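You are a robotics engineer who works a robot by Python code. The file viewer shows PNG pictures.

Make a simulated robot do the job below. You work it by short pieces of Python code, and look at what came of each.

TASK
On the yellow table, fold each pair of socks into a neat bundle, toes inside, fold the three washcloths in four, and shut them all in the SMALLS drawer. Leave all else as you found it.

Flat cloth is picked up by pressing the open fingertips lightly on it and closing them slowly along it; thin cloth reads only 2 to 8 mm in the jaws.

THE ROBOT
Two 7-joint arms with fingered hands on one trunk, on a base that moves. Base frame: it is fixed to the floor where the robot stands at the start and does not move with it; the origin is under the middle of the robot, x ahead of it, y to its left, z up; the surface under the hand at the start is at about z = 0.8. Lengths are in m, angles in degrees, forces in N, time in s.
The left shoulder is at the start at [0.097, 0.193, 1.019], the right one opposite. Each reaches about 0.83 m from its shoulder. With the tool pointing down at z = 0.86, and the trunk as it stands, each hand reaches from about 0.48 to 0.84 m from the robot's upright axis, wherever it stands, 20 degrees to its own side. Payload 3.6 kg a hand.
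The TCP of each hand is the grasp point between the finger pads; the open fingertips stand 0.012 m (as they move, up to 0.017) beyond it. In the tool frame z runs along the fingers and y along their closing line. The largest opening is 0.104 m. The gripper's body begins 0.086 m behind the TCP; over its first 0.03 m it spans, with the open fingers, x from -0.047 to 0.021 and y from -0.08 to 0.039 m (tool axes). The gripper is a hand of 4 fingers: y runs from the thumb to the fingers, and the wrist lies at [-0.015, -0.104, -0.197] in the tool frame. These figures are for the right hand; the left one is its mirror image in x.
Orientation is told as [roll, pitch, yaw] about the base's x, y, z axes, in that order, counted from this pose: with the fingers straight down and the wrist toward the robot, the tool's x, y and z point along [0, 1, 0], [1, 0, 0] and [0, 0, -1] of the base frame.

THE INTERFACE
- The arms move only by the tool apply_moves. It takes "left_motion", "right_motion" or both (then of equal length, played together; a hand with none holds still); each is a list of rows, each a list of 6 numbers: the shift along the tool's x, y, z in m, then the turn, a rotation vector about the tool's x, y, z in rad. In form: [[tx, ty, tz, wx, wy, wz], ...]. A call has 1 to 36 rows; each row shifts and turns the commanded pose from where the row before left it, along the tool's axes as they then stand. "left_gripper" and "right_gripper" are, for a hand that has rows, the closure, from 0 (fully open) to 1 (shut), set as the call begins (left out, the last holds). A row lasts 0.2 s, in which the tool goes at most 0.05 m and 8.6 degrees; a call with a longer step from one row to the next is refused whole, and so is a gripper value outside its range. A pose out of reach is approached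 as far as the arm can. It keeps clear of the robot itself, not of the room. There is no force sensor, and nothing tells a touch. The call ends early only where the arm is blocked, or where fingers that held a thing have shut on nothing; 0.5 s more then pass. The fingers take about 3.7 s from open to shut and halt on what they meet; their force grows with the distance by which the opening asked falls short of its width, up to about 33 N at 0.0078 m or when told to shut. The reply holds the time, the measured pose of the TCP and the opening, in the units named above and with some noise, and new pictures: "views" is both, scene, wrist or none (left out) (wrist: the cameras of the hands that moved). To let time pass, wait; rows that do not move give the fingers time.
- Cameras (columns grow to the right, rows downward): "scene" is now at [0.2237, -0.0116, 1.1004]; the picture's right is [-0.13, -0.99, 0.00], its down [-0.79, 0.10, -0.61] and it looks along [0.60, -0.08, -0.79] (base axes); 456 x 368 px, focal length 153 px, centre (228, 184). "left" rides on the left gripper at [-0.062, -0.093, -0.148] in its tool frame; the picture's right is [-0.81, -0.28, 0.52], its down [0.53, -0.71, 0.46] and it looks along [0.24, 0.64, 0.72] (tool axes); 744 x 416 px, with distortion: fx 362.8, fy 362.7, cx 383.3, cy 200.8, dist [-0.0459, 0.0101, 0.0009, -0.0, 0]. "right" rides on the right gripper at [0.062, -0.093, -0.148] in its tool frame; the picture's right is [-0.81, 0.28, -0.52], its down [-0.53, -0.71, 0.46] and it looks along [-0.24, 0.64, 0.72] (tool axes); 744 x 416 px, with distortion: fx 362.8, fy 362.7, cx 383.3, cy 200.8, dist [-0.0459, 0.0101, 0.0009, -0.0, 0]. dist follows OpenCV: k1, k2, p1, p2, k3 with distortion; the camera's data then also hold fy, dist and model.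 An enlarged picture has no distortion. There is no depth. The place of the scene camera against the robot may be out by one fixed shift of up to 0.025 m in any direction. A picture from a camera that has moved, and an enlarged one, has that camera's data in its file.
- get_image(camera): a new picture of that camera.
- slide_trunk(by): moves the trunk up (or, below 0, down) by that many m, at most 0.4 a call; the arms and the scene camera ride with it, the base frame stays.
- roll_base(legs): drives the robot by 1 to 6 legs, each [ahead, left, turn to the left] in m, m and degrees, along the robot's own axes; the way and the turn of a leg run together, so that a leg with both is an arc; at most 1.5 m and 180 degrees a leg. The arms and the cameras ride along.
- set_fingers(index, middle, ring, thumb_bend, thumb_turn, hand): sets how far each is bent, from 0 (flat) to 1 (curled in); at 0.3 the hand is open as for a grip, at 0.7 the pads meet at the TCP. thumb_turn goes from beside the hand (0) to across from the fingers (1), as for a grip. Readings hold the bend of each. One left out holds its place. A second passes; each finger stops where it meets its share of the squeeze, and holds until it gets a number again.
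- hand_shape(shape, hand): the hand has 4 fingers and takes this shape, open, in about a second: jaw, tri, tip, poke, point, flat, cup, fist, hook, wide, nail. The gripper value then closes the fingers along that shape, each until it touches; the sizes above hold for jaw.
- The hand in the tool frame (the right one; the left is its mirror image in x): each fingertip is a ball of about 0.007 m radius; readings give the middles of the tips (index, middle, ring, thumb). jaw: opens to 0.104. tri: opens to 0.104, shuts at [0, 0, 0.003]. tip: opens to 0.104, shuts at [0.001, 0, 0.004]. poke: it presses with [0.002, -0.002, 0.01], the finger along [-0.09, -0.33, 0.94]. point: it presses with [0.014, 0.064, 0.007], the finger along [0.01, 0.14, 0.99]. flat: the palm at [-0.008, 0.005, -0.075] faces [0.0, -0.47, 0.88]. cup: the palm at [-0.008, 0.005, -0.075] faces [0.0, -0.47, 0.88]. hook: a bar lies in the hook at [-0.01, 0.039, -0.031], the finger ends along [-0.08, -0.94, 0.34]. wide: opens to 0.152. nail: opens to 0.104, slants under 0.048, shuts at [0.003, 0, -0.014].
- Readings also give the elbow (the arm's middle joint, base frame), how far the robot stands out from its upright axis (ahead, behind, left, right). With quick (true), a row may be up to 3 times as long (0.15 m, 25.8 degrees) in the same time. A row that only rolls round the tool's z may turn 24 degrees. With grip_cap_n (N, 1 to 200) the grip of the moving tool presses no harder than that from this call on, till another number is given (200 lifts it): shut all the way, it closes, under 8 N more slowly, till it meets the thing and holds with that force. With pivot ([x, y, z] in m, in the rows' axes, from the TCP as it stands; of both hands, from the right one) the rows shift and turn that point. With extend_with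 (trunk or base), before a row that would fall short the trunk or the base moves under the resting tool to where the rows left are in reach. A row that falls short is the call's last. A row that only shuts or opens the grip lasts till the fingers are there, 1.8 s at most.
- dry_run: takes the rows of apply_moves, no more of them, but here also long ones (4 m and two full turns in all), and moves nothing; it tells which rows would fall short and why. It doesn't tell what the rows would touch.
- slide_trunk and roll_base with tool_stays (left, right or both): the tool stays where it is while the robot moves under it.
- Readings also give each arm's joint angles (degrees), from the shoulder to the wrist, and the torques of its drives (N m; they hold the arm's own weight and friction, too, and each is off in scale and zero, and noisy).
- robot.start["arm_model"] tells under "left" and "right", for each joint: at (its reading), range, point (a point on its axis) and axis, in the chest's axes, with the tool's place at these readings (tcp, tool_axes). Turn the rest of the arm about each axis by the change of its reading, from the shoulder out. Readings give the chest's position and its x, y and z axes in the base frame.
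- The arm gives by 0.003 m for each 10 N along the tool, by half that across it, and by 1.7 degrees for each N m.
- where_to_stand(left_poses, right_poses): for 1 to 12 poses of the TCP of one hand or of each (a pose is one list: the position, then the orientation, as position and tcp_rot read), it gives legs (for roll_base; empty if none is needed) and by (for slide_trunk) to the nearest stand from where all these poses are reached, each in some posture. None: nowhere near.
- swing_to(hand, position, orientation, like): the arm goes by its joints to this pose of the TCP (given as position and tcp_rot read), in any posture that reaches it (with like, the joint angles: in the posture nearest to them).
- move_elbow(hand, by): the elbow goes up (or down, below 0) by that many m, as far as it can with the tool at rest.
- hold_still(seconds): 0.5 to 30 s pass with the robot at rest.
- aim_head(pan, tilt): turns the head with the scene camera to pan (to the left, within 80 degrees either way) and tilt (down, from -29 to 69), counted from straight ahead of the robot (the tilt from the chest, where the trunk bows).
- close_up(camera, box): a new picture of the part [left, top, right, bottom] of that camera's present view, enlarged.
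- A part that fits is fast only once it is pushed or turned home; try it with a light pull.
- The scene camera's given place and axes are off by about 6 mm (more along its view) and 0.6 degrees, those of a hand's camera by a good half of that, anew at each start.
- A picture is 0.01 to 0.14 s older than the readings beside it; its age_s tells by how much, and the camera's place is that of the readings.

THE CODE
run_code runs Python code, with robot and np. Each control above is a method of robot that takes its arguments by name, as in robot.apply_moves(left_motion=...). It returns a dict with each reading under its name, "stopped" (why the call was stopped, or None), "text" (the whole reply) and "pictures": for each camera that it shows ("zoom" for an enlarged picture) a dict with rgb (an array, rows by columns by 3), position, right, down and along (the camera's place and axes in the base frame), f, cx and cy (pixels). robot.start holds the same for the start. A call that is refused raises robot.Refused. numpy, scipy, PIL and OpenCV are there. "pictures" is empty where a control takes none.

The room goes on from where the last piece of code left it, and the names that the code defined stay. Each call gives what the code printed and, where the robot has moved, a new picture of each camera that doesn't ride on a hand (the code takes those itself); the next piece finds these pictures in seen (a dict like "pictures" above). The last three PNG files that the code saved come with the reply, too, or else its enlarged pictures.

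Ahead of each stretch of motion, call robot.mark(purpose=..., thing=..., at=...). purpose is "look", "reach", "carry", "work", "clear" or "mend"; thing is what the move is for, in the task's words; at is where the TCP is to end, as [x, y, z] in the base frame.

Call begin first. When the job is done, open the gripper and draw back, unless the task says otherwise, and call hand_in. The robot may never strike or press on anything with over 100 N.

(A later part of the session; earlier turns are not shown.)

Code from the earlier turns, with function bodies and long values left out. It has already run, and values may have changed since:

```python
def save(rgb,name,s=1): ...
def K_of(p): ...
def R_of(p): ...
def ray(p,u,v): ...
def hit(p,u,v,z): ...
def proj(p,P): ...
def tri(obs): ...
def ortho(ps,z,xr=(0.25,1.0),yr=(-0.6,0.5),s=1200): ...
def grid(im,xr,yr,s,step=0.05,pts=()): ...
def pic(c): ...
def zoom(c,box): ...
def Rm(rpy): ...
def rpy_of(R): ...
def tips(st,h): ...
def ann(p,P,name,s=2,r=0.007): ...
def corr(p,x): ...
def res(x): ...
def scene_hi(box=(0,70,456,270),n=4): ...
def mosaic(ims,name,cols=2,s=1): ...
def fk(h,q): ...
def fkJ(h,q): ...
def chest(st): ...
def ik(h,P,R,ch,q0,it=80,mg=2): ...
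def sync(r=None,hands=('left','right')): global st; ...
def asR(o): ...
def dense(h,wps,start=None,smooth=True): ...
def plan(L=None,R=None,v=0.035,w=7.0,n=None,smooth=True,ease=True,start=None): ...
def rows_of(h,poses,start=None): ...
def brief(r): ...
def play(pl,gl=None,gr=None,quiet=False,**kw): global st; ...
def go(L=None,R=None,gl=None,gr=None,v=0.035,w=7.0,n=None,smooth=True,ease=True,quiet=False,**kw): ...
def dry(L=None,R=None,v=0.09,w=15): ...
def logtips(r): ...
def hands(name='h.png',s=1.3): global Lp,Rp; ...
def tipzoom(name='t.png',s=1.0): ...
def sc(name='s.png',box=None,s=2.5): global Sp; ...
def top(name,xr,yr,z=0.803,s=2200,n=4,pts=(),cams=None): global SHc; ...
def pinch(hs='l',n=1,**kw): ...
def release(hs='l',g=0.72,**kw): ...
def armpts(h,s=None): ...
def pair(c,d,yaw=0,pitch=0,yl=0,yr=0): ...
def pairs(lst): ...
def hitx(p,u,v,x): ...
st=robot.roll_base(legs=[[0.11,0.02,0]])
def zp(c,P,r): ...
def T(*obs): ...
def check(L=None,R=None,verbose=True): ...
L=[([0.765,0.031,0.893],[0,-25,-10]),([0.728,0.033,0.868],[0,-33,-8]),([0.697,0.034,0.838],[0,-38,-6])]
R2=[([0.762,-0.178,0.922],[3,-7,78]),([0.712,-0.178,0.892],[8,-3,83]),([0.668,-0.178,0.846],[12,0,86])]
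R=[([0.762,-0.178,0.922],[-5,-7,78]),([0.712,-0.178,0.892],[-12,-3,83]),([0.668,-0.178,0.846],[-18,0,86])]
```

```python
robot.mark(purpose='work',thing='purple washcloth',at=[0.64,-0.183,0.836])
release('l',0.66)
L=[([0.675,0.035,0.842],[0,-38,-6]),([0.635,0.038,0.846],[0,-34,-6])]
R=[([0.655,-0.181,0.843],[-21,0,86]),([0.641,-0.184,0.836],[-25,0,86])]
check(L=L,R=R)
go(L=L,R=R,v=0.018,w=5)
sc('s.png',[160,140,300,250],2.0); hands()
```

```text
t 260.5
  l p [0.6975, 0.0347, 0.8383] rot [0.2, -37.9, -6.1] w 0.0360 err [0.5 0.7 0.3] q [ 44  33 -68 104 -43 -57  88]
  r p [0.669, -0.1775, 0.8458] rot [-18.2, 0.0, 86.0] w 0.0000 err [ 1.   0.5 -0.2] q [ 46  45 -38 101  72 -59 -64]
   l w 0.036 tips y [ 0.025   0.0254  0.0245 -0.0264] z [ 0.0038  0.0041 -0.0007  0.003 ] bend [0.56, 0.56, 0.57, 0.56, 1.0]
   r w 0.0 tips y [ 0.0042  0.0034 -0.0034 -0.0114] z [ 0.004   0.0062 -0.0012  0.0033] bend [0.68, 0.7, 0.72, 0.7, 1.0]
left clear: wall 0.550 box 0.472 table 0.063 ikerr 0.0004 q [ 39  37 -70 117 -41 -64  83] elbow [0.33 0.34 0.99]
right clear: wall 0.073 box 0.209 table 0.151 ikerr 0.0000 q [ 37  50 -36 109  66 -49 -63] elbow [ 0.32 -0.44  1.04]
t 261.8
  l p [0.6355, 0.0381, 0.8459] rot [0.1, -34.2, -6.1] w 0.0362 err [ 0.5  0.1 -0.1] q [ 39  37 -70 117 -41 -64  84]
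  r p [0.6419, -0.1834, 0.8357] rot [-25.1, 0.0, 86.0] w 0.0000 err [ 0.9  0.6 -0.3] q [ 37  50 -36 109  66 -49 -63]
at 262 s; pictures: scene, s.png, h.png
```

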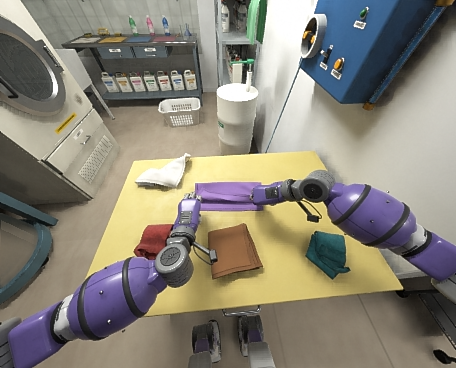

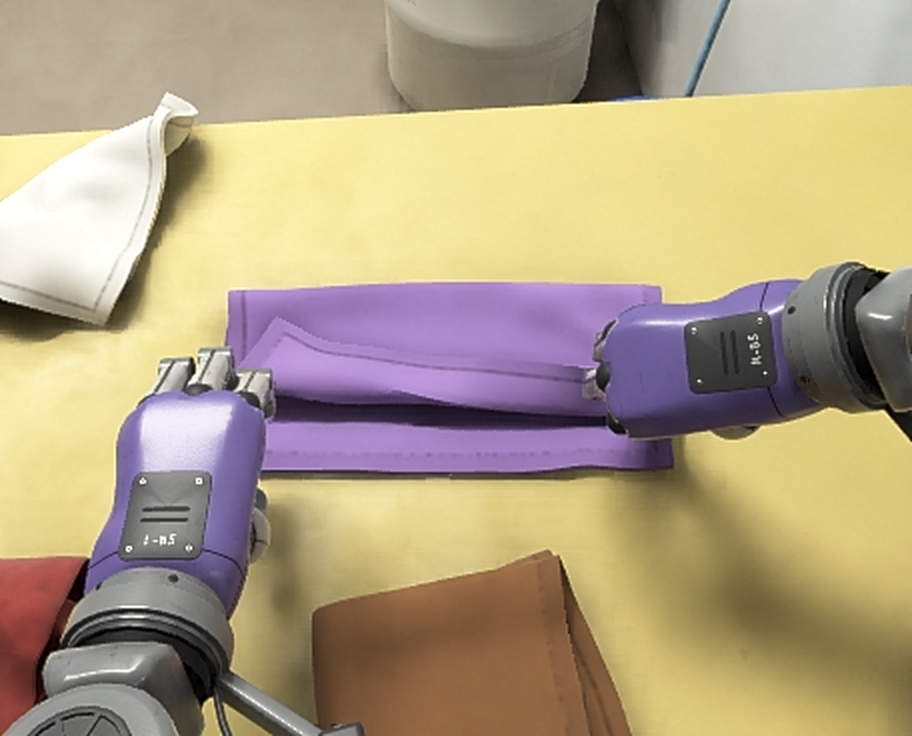

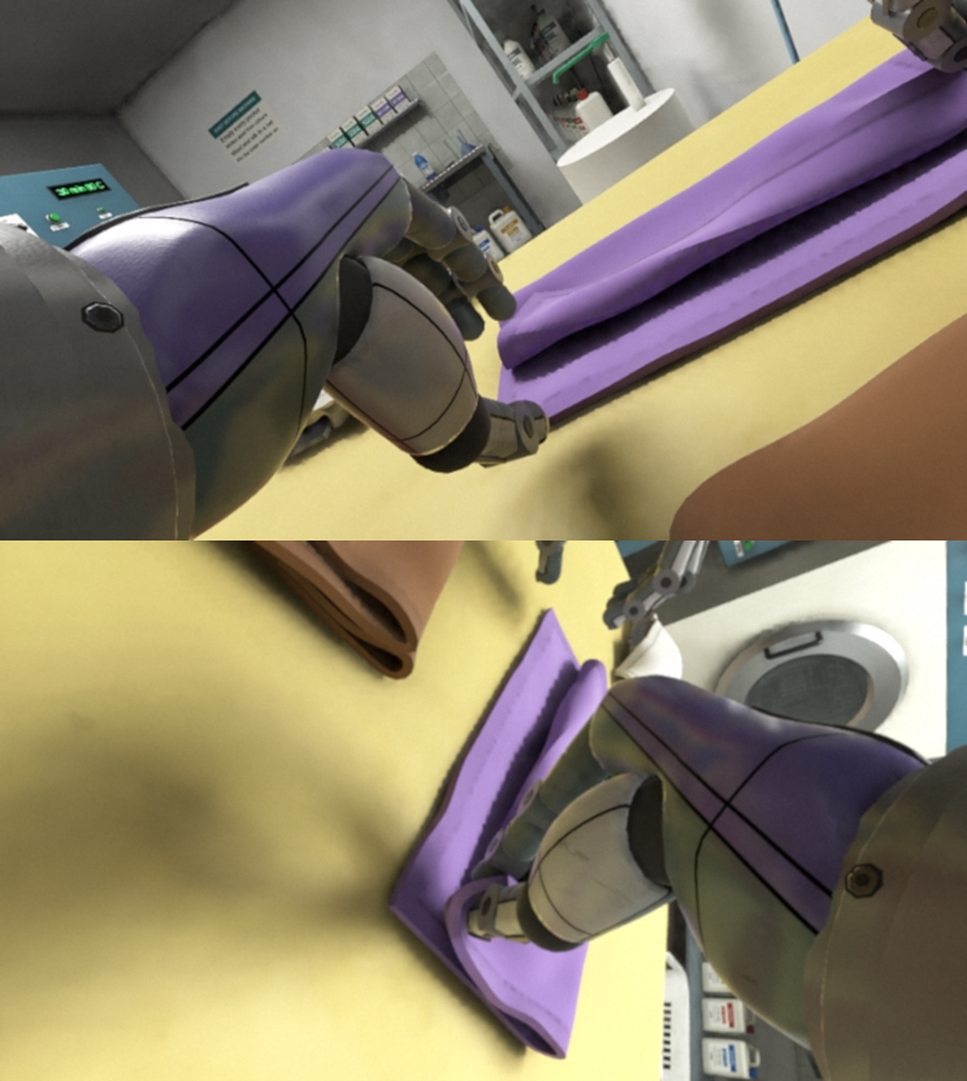

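```python
robot.mark(purpose='clear',thing='purple washcloth',at=[0.63,-0.19,0.89])
release('r',0.66,quiet=True)
L=[([0.65,0.04,0.875],[0,-20,-8]),([0.68,0.04,0.89],[0,0,-10])]
R=[([0.615,-0.192,0.85],[-22,0,84]),([0.625,-0.19,0.89],[-8,0,76])]
check(L=L,R=R)
go(L=L,R=R,v=0.025,w=7,gl=0.5)
sc('s.png',[160,140,300,250],2.0); hands()
```

```text
l w 0.0362 tips y [ 0.025   0.0254  0.0245 -0.0264] z [ 0.0038  0.0041 -0.0007  0.003 ] bend [0.56, 0.56, 0.56, 0.56, 1.0]
   r w 0.0348 tips y [ 0.0244  0.0249  0.0251 -0.0257] z [0.0038 0.004  0.0005 0.0034] bend [0.56, 0.56, 0.56, 0.57, 1.0]
left clear: wall 0.554 box 0.458 table 0.114 ikerr 0.0001 q [ 63  33 -61 112  23 -80  54] elbow [0.43 0.32 1.04]
right clear: wall 0.058 box 0.208 table 0.157 ikerr 0.0003 q [ 44  51 -33 112  74 -66 -43] elbow [ 0.35 -0.45  1.06]
t 264.7
  l p [0.6811, 0.0407, 0.8904] rot [0.0, 0.0, -9.9] w 0.0507 err [1.1 0.7 0.4] q [ 64  33 -61 112  24 -80  54]
  r p [0.6256, -0.1895, 0.8897] rot [-8.0, 0.1, 75.9] w 0.0348 err [ 0.6  0.5 -0.3] q [ 45  51 -33 112  74 -66 -43]
at 265 s; pictures: scene, s.png, h.png
```

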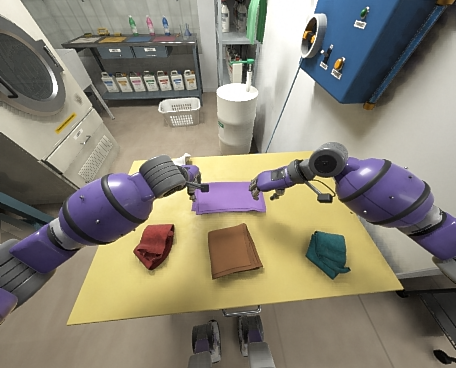

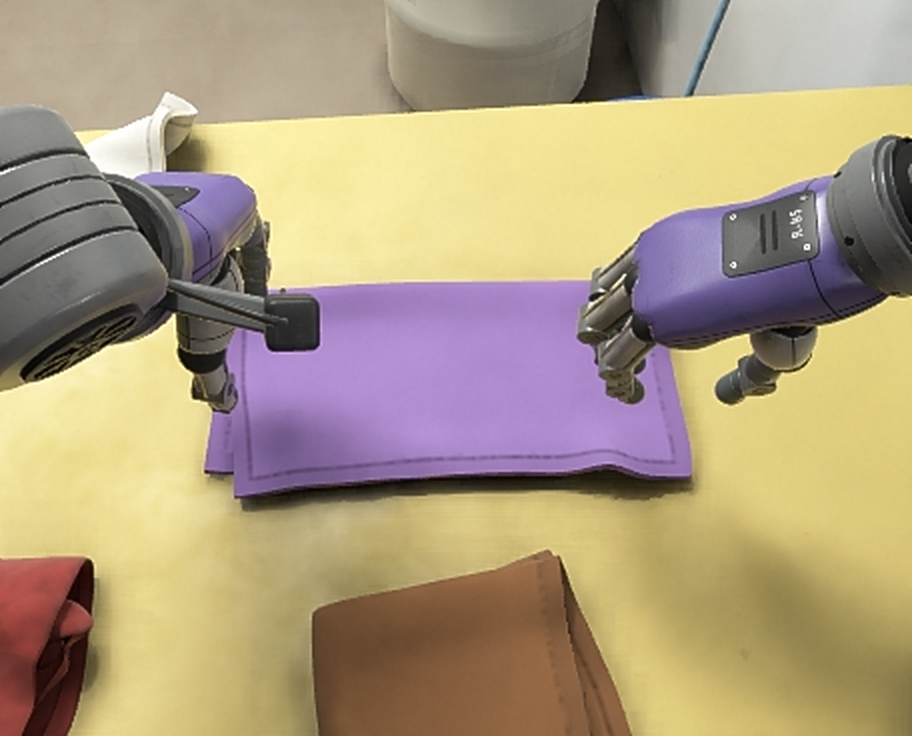

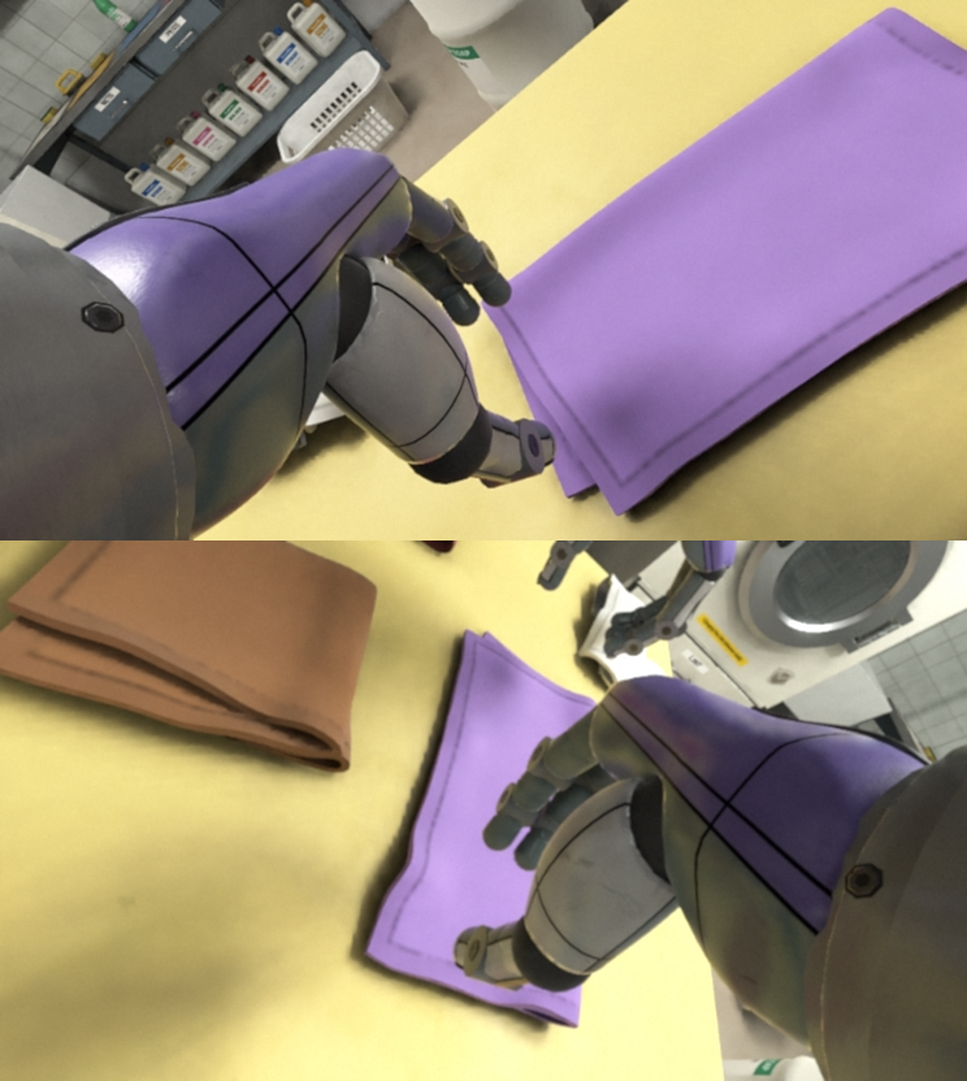

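```python
for n,u,v,z in [('lowL',205,472,0.803),('upL',236,497,0.808),('upR',692,478,0.808),('foldL',230,292,0.812),('foldR',660,287,0.812)]: print(n,hit(Sp,u/2,v/2,z).round(3))
for n,u,v,z in [('lowL',568,496,0.803),('upL',619,514,0.808),('foldR',890,9,0.812),('foldL',484,300,0.812)]: print('Lcam',n,hit(Lp,u/1.3,v/1.3,z).round(3))
for n,u,v,z in [('lowL',486,633,0.803),('upL',467,631,0.808),('upR',367,950,0.808),('foldR',577,1022,0.810)]: print('Rcam',n,hit(Rp,u/1.3,(v-540)/1.3,z).round(3))
top('top.png',(0.36,1.0),(-0.35,0.38),z=0.808,s=1500)
```

```text
lowL [0.646 0.073 0.803]
upL [0.626 0.054 0.808]
upR [ 0.606 -0.207  0.808]
foldL [0.77  0.057 0.812]
foldR [ 0.74  -0.222  0.812]
Lcam lowL [0.65  0.074 0.803]
Lcam upL [0.63  0.055 0.808]
Lcam foldR [ 0.743 -0.221  0.812]
Lcam foldL [0.774 0.058 0.812]
Rcam lowL [0.654 0.075 0.803]
Rcam upL [0.634 0.054 0.808]
Rcam upR [ 0.614 -0.203  0.808]
Rcam foldR [ 0.758 -0.213  0.81 ]
at 265 s; pictures: top.png
```

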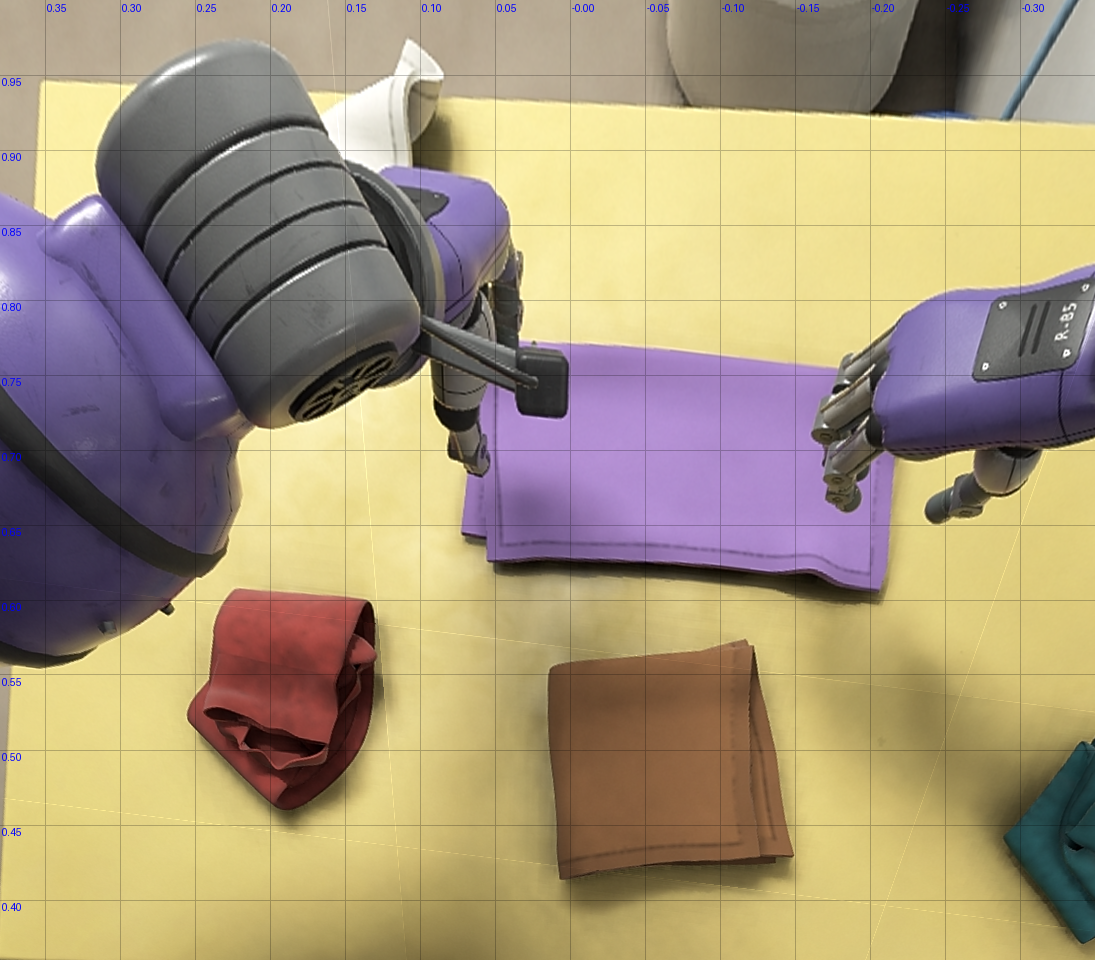

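```python
robot.mark(purpose='work',thing='purple washcloth',at=[0.688,0.028,0.8175])
L=[([0.675,0.012,0.845],[0,0,-10]),([0.675,0.008,0.8178],[0,0,-10])]
R=[([0.652,-0.2,0.845],[0,0,76]),([0.655,-0.201,0.8165],[0,0,76])]
check(L=L,R=R)
go(L=L,R=R,v=0.018,gr=0.88,gl=0.55,quiet=True)
go(L=[[0.688,0.028,0.8178]],v=0.008)
sc('s.png',[160,140,300,250],2.0); hands()
```

```text
left clear: wall 0.523 box 0.448 table 0.145 ikerr 0.0000 q [ 59  27 -66 102  14 -72  57] elbow [0.42 0.29 1.01]
right clear: wall 0.081 box 0.155 table 0.144 ikerr 0.0001 q [ 49  42 -37  89  79 -67 -57] elbow [ 0.38 -0.41  1.03]
t 268.2
  l p [0.6877, 0.0272, 0.8184] rot [-0.2, -0.2, -9.9] w 0.0467 err [-0.3 -0.8  0.6] q [ 59  29 -65 101  17 -69  55]
  r p [0.6561, -0.2, 0.8179] rot [-0.1, -0.1, 76.0] w 0.0076 err [1.1 1.  1.4] q [ 49  42 -37  88  79 -67 -57]
at 268 s; pictures: scene, s.png, h.png
```

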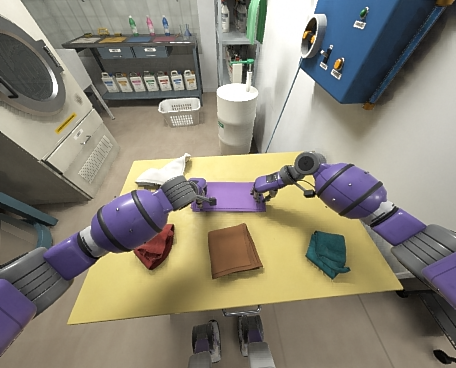

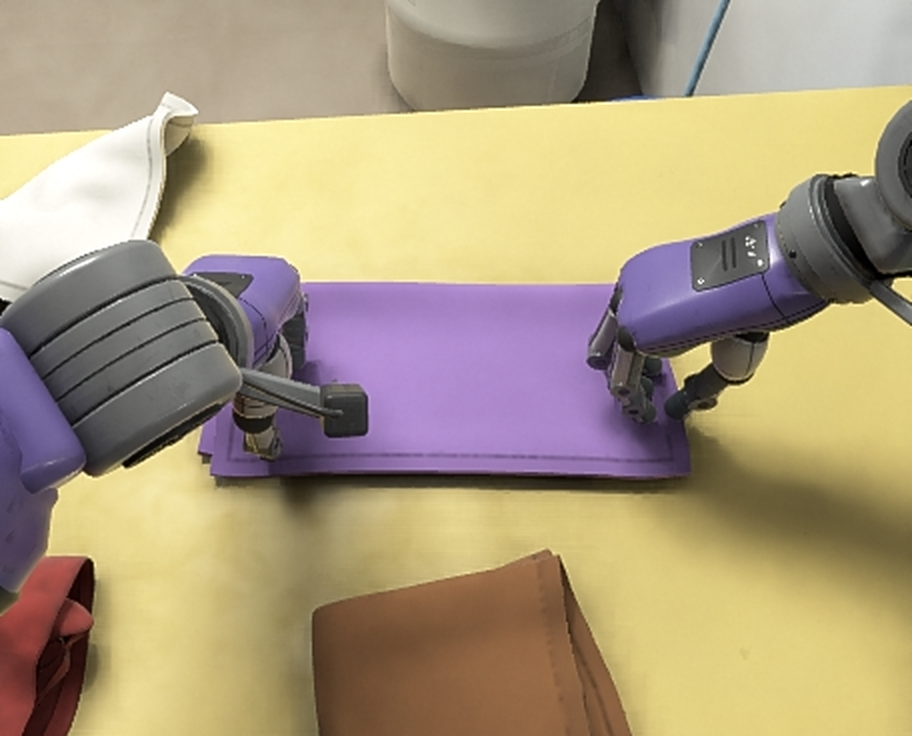

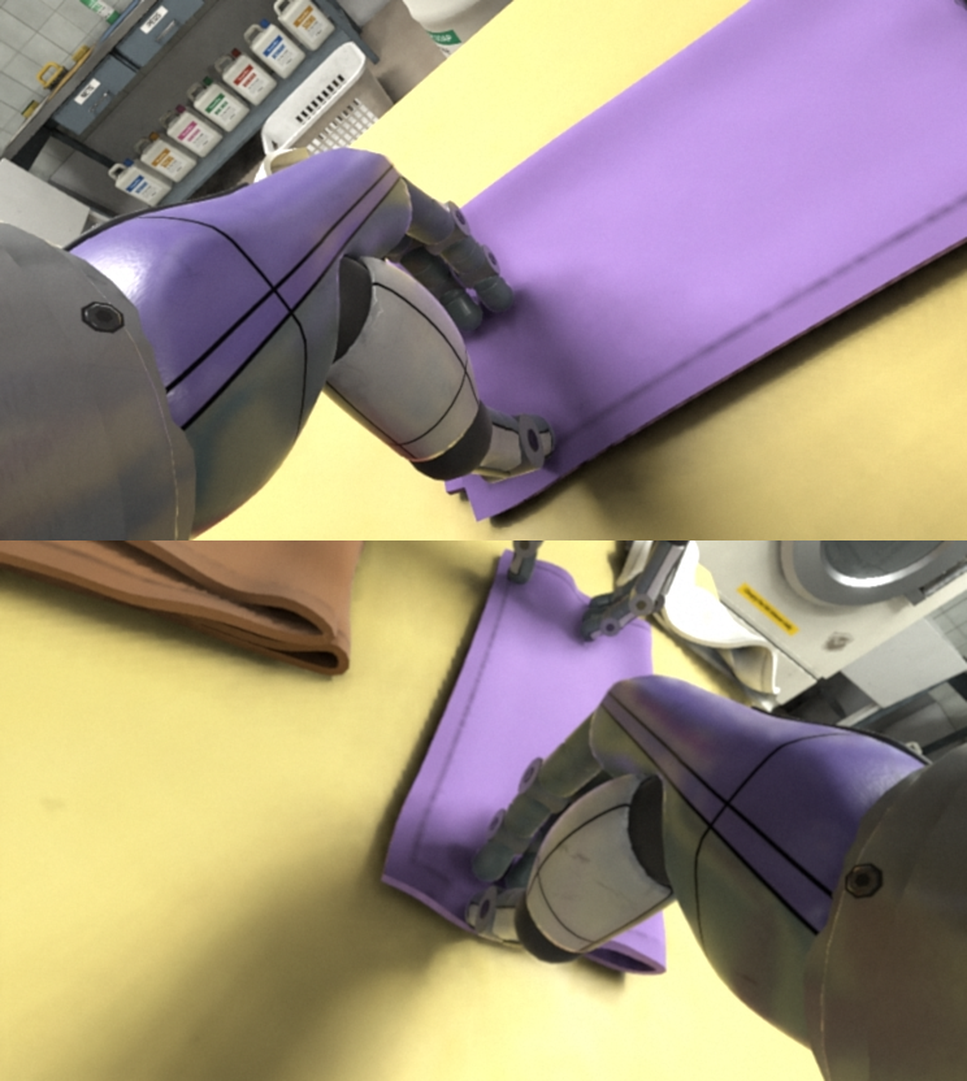

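```python
robot.mark(purpose='clear',thing='purple washcloth',at=[0.688,0.035,0.85])
go(L=[[0.688,0.032,0.85]],v=0.02,quiet=True)
robot.mark(purpose='reach',thing='purple washcloth',at=[0.69,0.04,0.86])
L=[([0.68,0.07,0.90],[0,-5,-12]),([0.64,0.17,0.94],[0,-10,-15]),([0.61,0.22,0.95],[0,-10,-18])]
R=[([0.657,-0.19,0.86],[0,0,77]),([0.675,-0.07,0.885],[0,3,81]),([0.688,0.035,0.865],[0,6,84])]
check(L=L,R=R); r=dry(L=L,R=R)
go(L=L,R=R,v=0.035,quiet=True)
sc('s.png',[160,140,300,250],2.0); hands(); brief(st)
```

```text
left clear: wall 0.561 box 0.468 table 0.170 ikerr 0.0000 q [ 50  82 -51 134  34 -43  51] elbow [0.29 0.48 1.19]
right clear: wall 0.100 box 0.153 table 0.165 ikerr 0.0005 q [ 69  11 -53  76  62 -75 -38] elbow [ 0.48 -0.25  1.04]
4 rows: every row is in reach
left fingertips at the last pose, as now bent (base frame): [[0.637, 0.205, 0.951], [0.642, 0.222, 0.951], [0.648, 0.237, 0.955], [0.582, 0.23, 0.942]]
right fingertips at the last pose, as now bent (base frame): [[0.683, 0.045, 0.861], [0.7, 0.044, 0.86], [0.716, 0.038, 0.863], [0.686, 0.026, 0.864]]
t 271.5
  l p [0.6102, 0.2202, 0.9498] rot [0.0, -10.2, -17.9] w 0.0471 err [ 0.2  0.2 -0.2] q [ 48  82 -50 134  34 -43  51]
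  r p [0.6893, 0.0358, 0.8646] rot [0.0, 6.0, 84.1] w 0.0117 err [ 1.3  0.8 -0.4] q [ 69  10 -53  75  61 -75 -38]
at 271 s; pictures: scene, s.png, h.png
```

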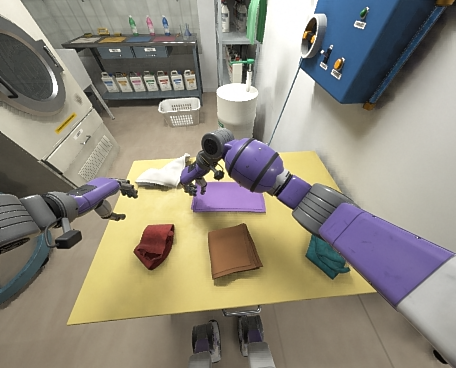

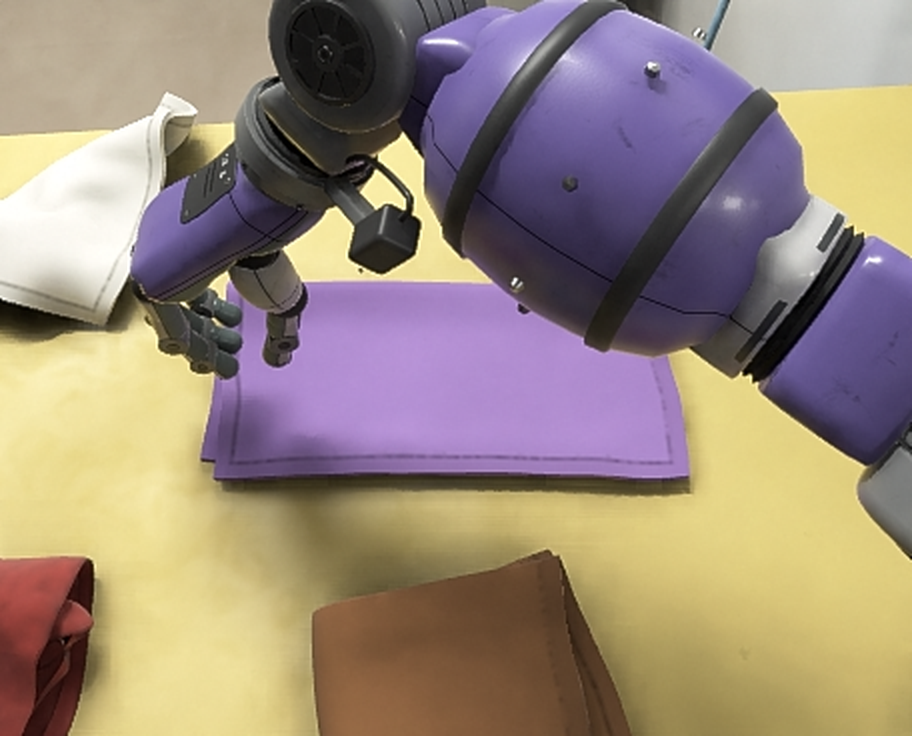

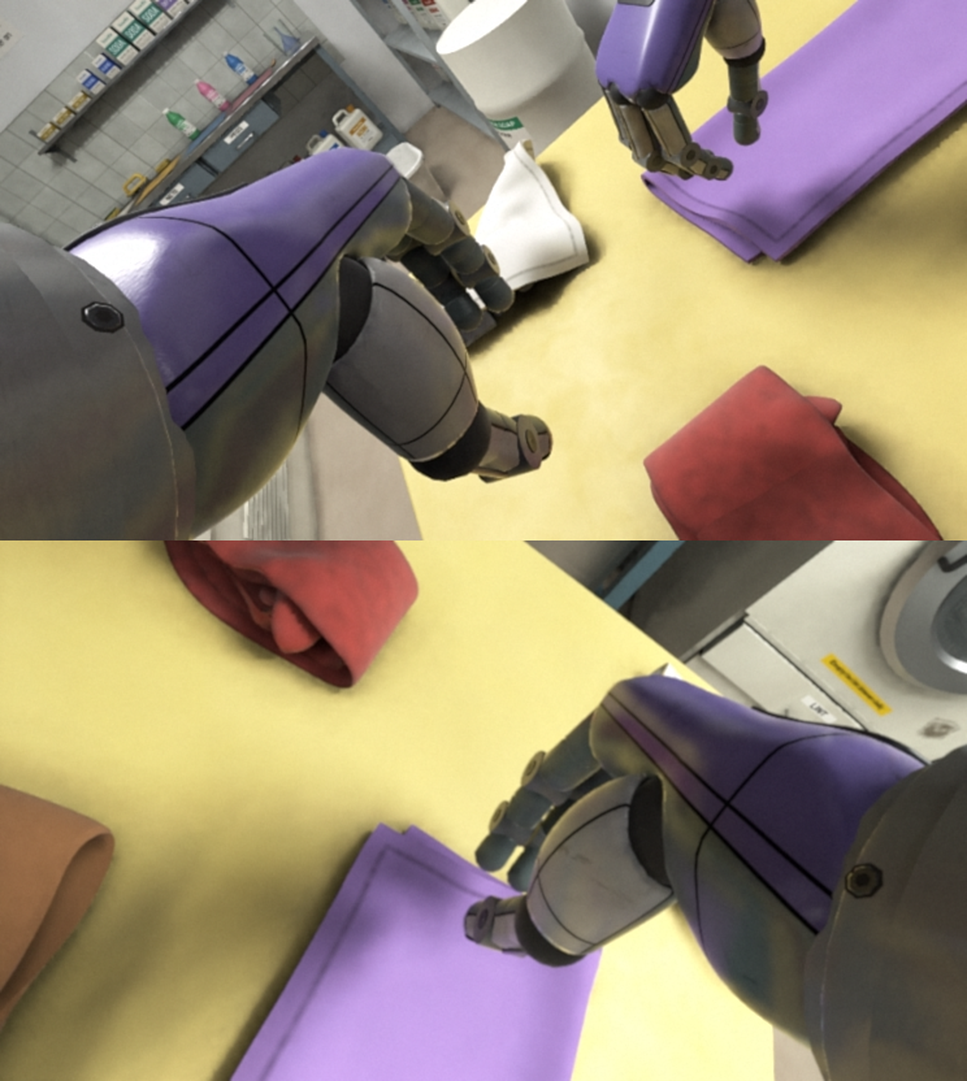

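```python
for n,u,v,z in [('lowL',202,460,0.803),('upL',215,479,0.808),('upR',689,478,0.808),('foldL',228,284,0.812)]: print(n,hit(Sp,u/2,v/2,z).round(3))
for n,u,v,z in [('lowL',751,261,0.803),('upL',777,260,0.808),('foldL',642,176,0.810)]: print('Lcam',n,hit(Lp,u/1.3,v/1.3,z).round(3))
for n,u,v,z in [('lowL',413,826,0.803),('upL',382,823,0.808),('edge',500,881,0.804)]: print('Rcam',n,hit(Rp,u/1.3,(v-540)/1.3,z).round(3))
print(tips(st,'right').round(3))
```

```text
lowL [0.655 0.075 0.803]
upL [0.639 0.066 0.808]
upR [ 0.606 -0.206  0.808]
foldL [0.777 0.059 0.812]
Lcam lowL [0.656 0.078 0.803]
Lcam upL [0.64  0.072 0.808]
Lcam foldL [0.783 0.057 0.81 ]
Rcam lowL [0.663 0.076 0.803]
Rcam upL [0.647 0.068 0.808]
Rcam edge [0.718 0.069 0.804]
[[0.685 0.049 0.859]
 [0.702 0.048 0.859]
 [0.718 0.047 0.862]
 [0.688 0.022 0.863]]
at 271 s; pictures: none, as the robot has not moved
```

```python
robot.mark(purpose='reach',thing='purple washcloth',at=[0.696,0.052,0.8125])
go(R=[([0.695,0.051,0.84],[0,6,83]),([0.696,0.052,0.8125],[0,6,83])],v=0.013,gr=0.6)
print(tips(st,'right').round(3))
mosaic([zp('left',[0.70,0.06,0.81],0.07)['rgb'],zp('right',[0.70,0.055,0.81],0.07)['rgb']],'m.png',2,1.0)
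```

```text
t 273.1
  l p [0.6102, 0.2202, 0.9499] rot [0.0, -10.2, -17.9] w 0.0471 err [ 0.2  0.2 -0.1] q [ 48  82 -50 134  34 -43  51]
  r p [0.6969, 0.0528, 0.8145] rot [0.0, 5.9, 83.1] w 0.0420 err [0.9 0.8 2. ] q [ 68   5 -54  63  60 -68 -44]
[[0.694 0.08  0.81 ]
 [0.711 0.077 0.808]
 [0.727 0.077 0.811]
 [0.693 0.024 0.815]]
at 273 s; pictures: scene, m.png
```

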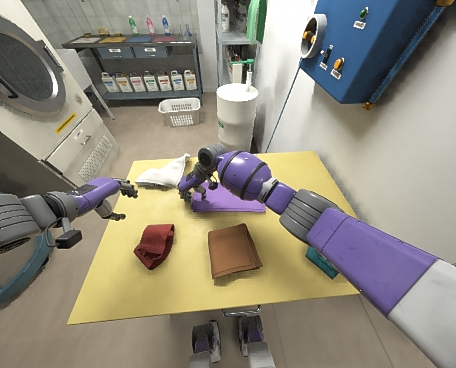

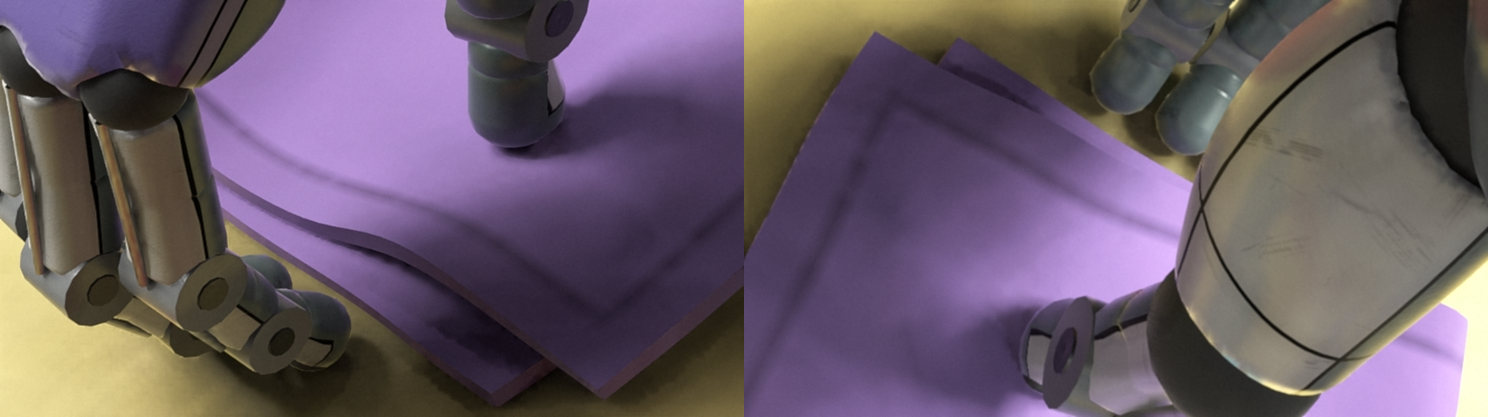

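```python
robot.mark(purpose='work',thing='purple washcloth',at=[0.695,0.046,0.84])
pinch('r',grip_cap_n=14,quiet=True)
ax=np.array([-0.12,-0.993]); P0=np.array([0.696,0.052])
def A(s,z,p): return (list(P0+ax*s)+[z],[0,p,83])
go(R=[A(0.006,0.84,5)],v=0.014,quiet=True); logtips(st)
mosaic([zp('left',[0.70,0.04,0.82],0.09)['rgb'],zp('right',[0.70,0.045,0.83],0.08)['rgb']],'m.png',2,1.0)
```

```text
l w 0.0471 tips y [ 0.0302  0.0302  0.0305 -0.0323] z [0.0033 0.0026 0.0004 0.0033] bend [0.52, 0.53, 0.52, 0.52, 1.0]
   r w 0.0015 tips y [ 0.0009  0.001   0.     -0.0183] z [0.0047 0.0043 0.0007 0.0029] bend [0.71, 0.71, 0.72, 0.62, 1.0]
   l w 0.0471 tips y [ 0.0302  0.0302  0.0305 -0.0323] z [0.0033 0.0026 0.0004 0.0033] bend [0.52, 0.53, 0.52, 0.52, 1.0]
   r w 0.0 tips y [-0.0005  0.0005  0.     -0.018 ] z [0.0029 0.0039 0.0007 0.0025] bend [0.71, 0.71, 0.72, 0.62, 1.0]
at 277 s; pictures: scene, m.png
```

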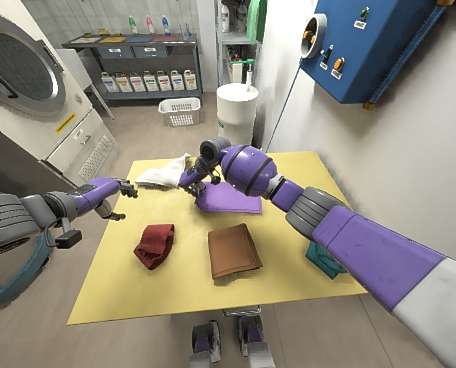

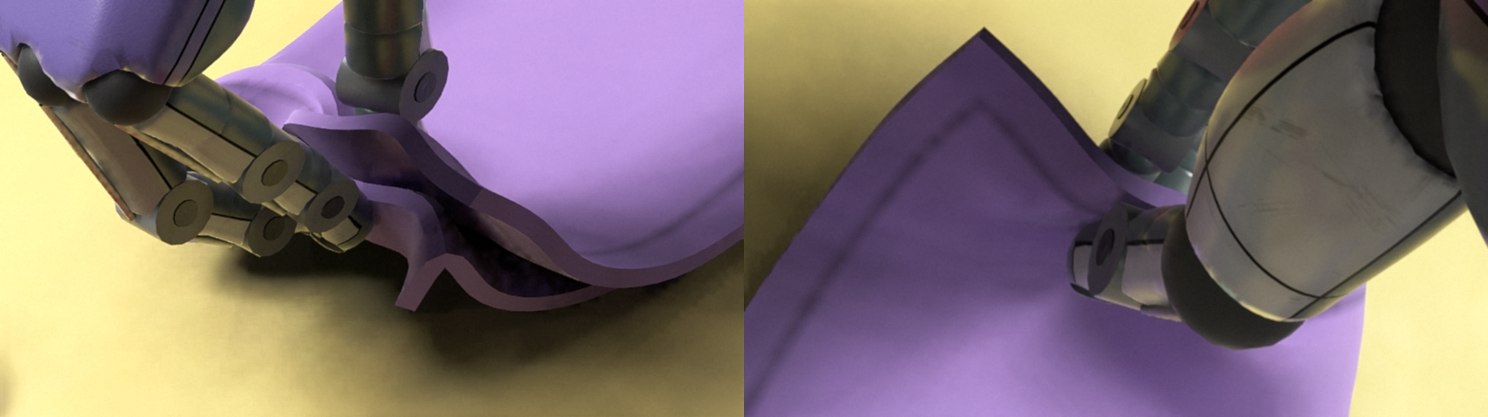

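```python
sc('s.png',[160,140,300,250],2.0)
robot.mark(purpose='work',thing='purple washcloth',at=[0.672,-0.152,0.845])
R=[A(0.035,0.882,-4),A(0.095,0.905,-18),A(0.15,0.888,-29)]
check(R=R)
go(R=R,v=0.024,w=6,quiet=True); logtips(st)
S0=Sp
sc('s2.png',[160,140,300,250],2.0); hands()
```

```text
right clear: wall 0.157 box 0.152 table 0.134 ikerr 0.0001 q [ 48  30 -26  82  99 -70 -74] elbow [ 0.39 -0.36  1.  ]
   l w 0.0471 tips y [ 0.0302  0.0302  0.0305 -0.0323] z [0.0033 0.0026 0.0004 0.0033] bend [0.52, 0.53, 0.52, 0.52, 1.0]
   r w 0.0 tips y [ 0.0014  0.0003  0.     -0.0173] z [0.0029 0.0047 0.0007 0.0037] bend [0.7, 0.71, 0.72, 0.63, 1.0]
at 279 s; pictures: scene, s.png, s2.png, h.png
```

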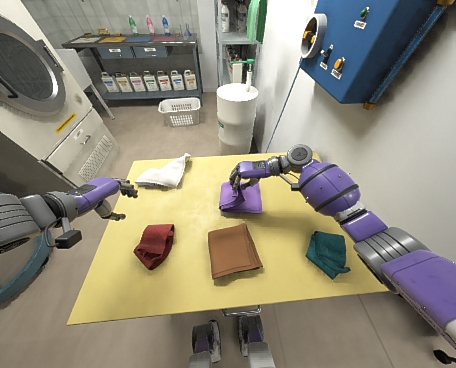

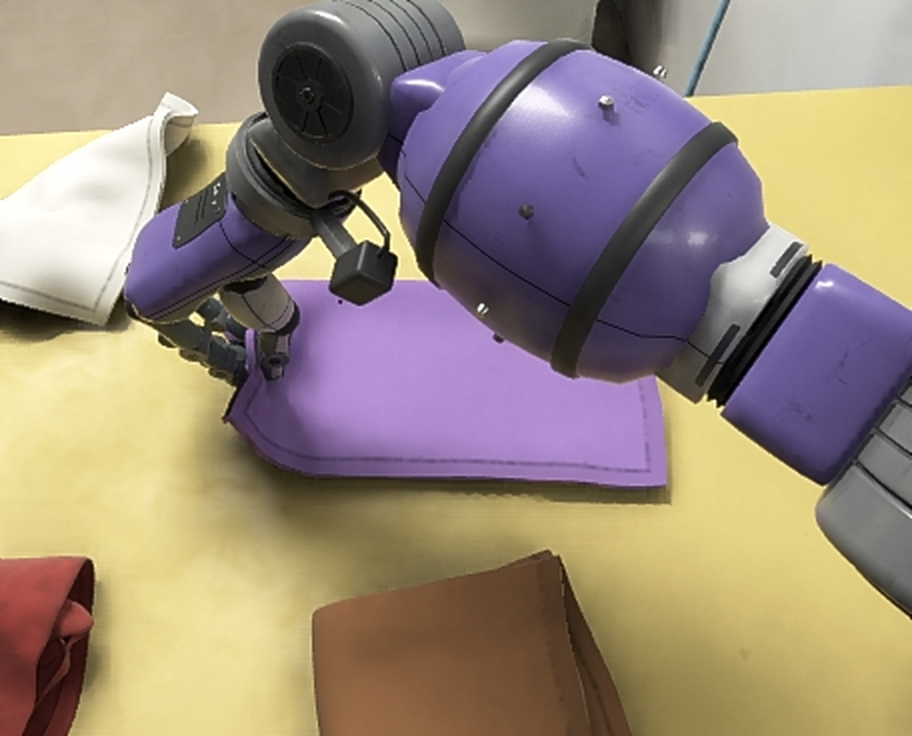

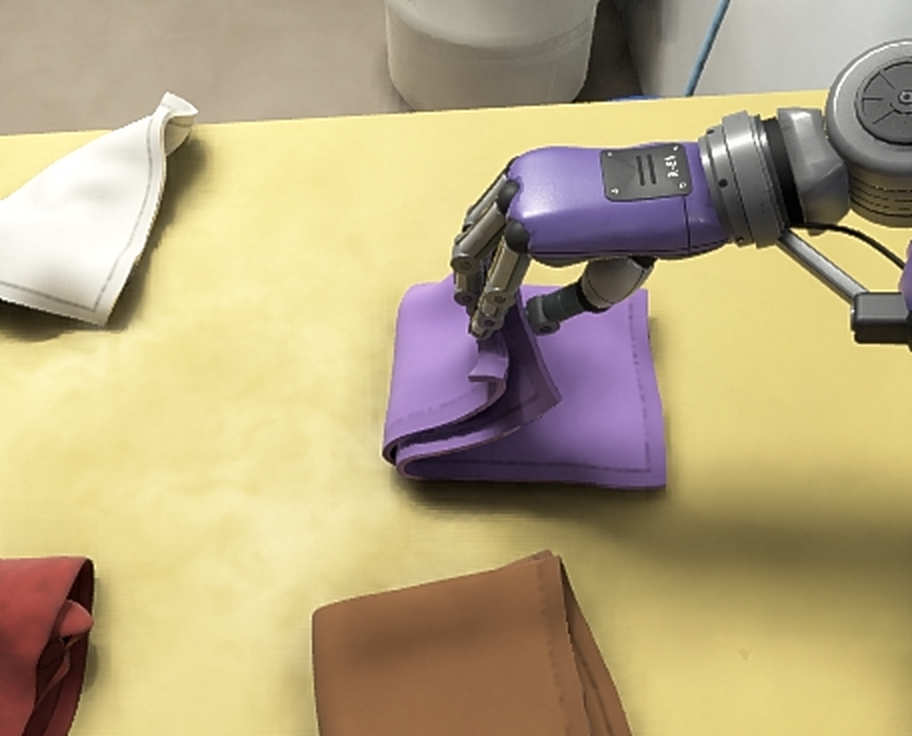

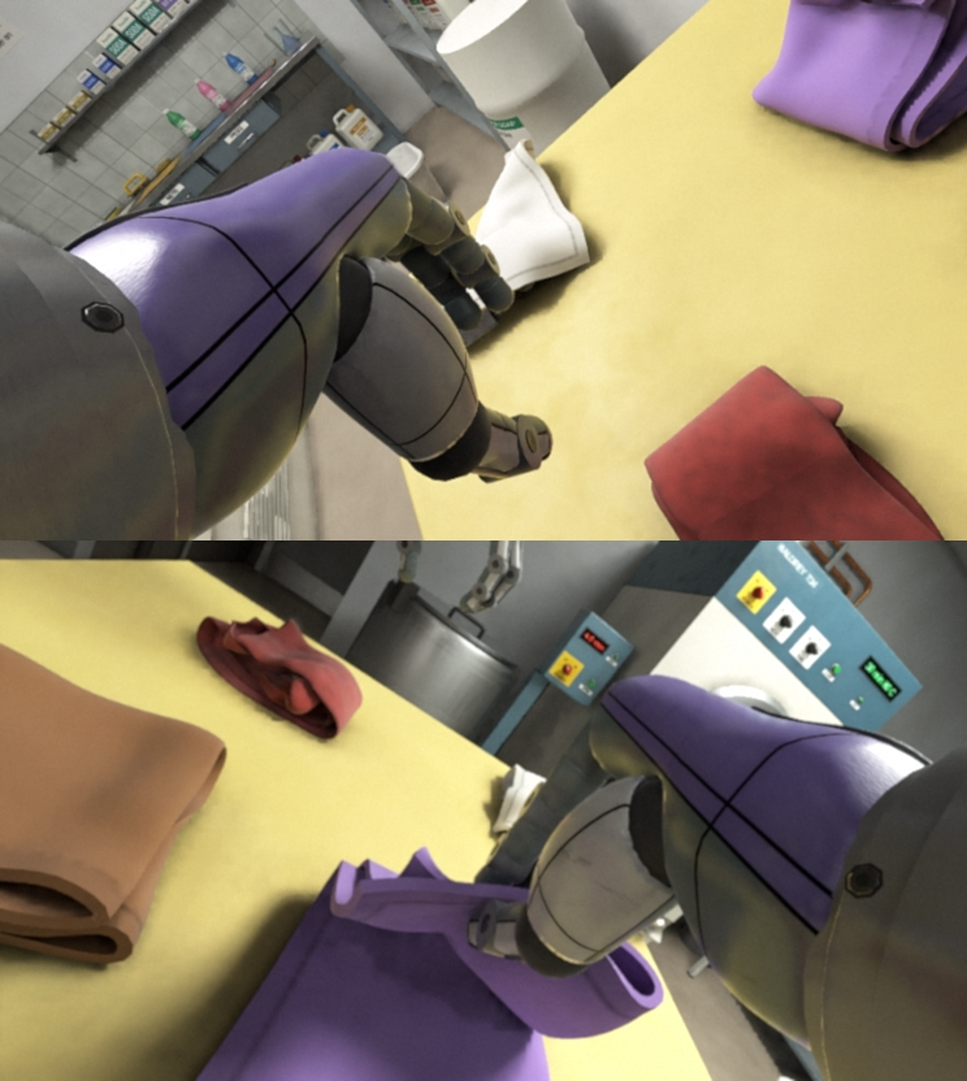

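```python
a=hit(Sp,666/2,486/2,0.808); b=hit(Sp,648/2,290/2,0.812); print(a.round(3),b.round(3), hit(Sp,386/2,450/2,0.815).round(3),hit(Sp,400/2,300/2,0.815).round(3))
d=(b-a)[:2]; d/=np.linalg.norm(d); n=np.array([-d[1],d[0]])
E=a[:2]+d*0.056+n*0.034+np.array([0.004,0.002]); print(d,n,E)
R=[(list(E+n*0.025)+[0.866],[0,-33,82]),(list(E)+[0.845],[0,-36,82])]
L=[([0.655,0.08,0.91],[0,-5,-12]),([0.68,-0.03,0.88],[0,0,-10])]
check(L=L,R=R)
robot.mark(purpose='work',thing='purple washcloth',at=list(E)+[0.845])
go(L=L,R=R,v=0.04,w=6)
sc('s2.png',[160,140,300,250],2.0); hands()
```

```text
[ 0.603 -0.191  0.808] [ 0.739 -0.214  0.812] [ 0.642 -0.034  0.815] [ 0.748 -0.052  0.815]
[ 0.98667979 -0.1626745 ] [0.1626745  0.98667979] [ 0.66745698 -0.16487369]
left clear: wall 0.485 box 0.398 table 0.154 ikerr 0.0000 q [ 63  20 -63 105  17 -83  55] elbow [0.45 0.26 1.02]
right clear: wall 0.145 box 0.140 table 0.073 ikerr 0.0004 q [ 43  31 -19  68 110 -77 -92] elbow [ 0.37 -0.37  1.  ]
t 281.2
  l p [0.6802, -0.0302, 0.8794] rot [0.1, 0.2, -9.9] w 0.0472 err [ 0.2 -0.2 -0.6] q [ 64  21 -64 104  18 -83  56]
  r p [0.6682, -0.1642, 0.8447] rot [-0.3, -35.9, 82.2] w 0.0000 err [ 0.7  0.7 -0.3] q [ 43  31 -19  68 109 -77 -93]
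at 281 s; pictures: scene, s2.png, h.png
```

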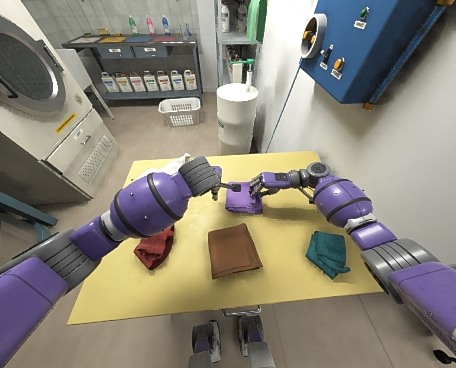

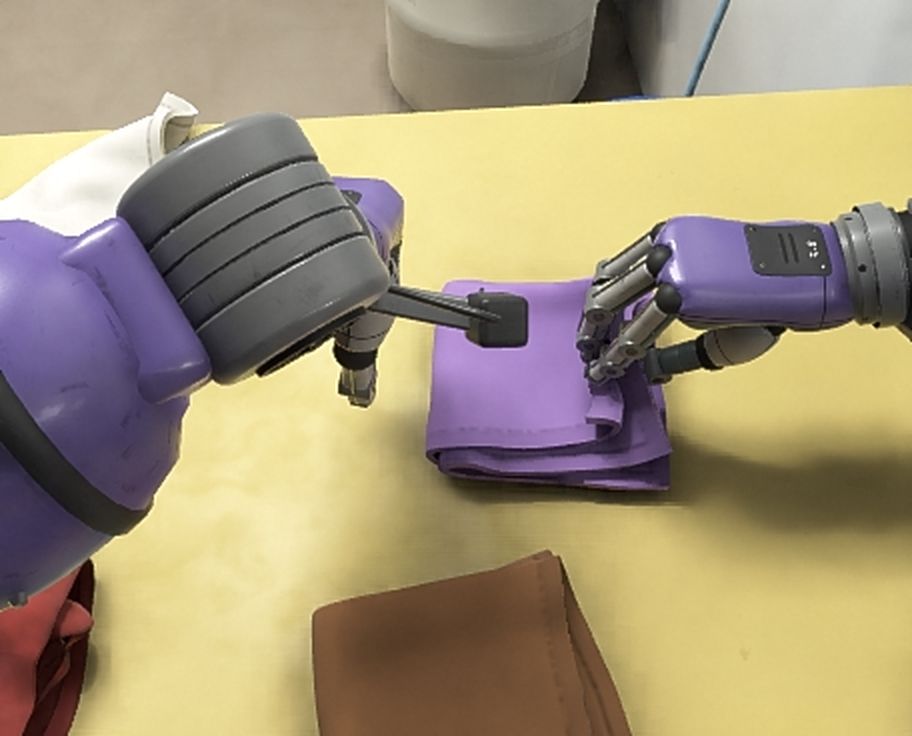

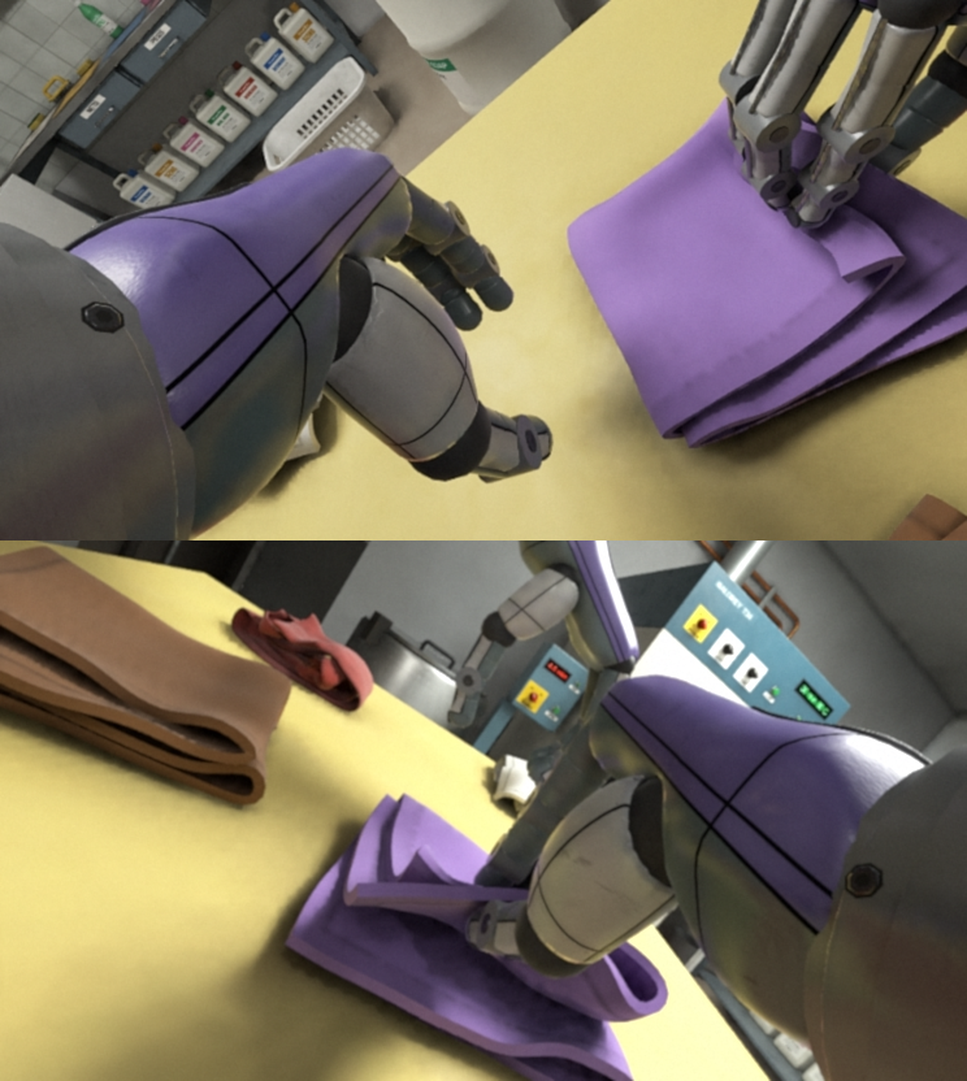

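```python
robot.mark(purpose='work',thing='purple washcloth',at=[0.685,-0.085,0.826])
go(L=[[0.684,-0.075,0.86],[0.685,-0.085,0.826]],v=0.02,quiet=True)
robot.mark(purpose='clear',thing='purple washcloth',at=[0.655,-0.25,0.88])
release('r',0.6,quiet=True)
R=[([0.663,-0.195,0.853],[0,-36,82]),([0.655,-0.25,0.885],[0,-28,80])]
check(R=R)
go(R=R,v=0.02)
sc('s2.png',[160,140,300,250],2.0); hands()
```

```text
l w 0.047 tips y [ 0.0302  0.0302  0.0305 -0.0309] z [0.0033 0.0026 0.0004 0.0031] bend [0.52, 0.53, 0.52, 0.52, 1.0]
   r w 0.0425 tips y [ 0.0277  0.0284  0.0283 -0.0282] z [0.0043 0.0048 0.0011 0.0031] bend [0.54, 0.54, 0.54, 0.53, 1.0]
right clear: wall 0.080 box 0.119 table 0.079 ikerr 0.0000 q [ 41  43 -15  76 110 -80 -85] elbow [ 0.35 -0.42  1.03]
t 285.7
  l p [0.6854, -0.0843, 0.8267] rot [0.0, 0.1, -9.9] w 0.0436 err [0.4 0.7 0.7] q [ 63  11 -68  90  11 -76  59]
  r p [0.6556, -0.2491, 0.8851] rot [-0.3, -28.0, 79.9] w 0.0426 err [0.6 0.9 0.1] q [ 41  44 -16  77 110 -78 -85]
at 286 s; pictures: scene, s2.png, h.png
```

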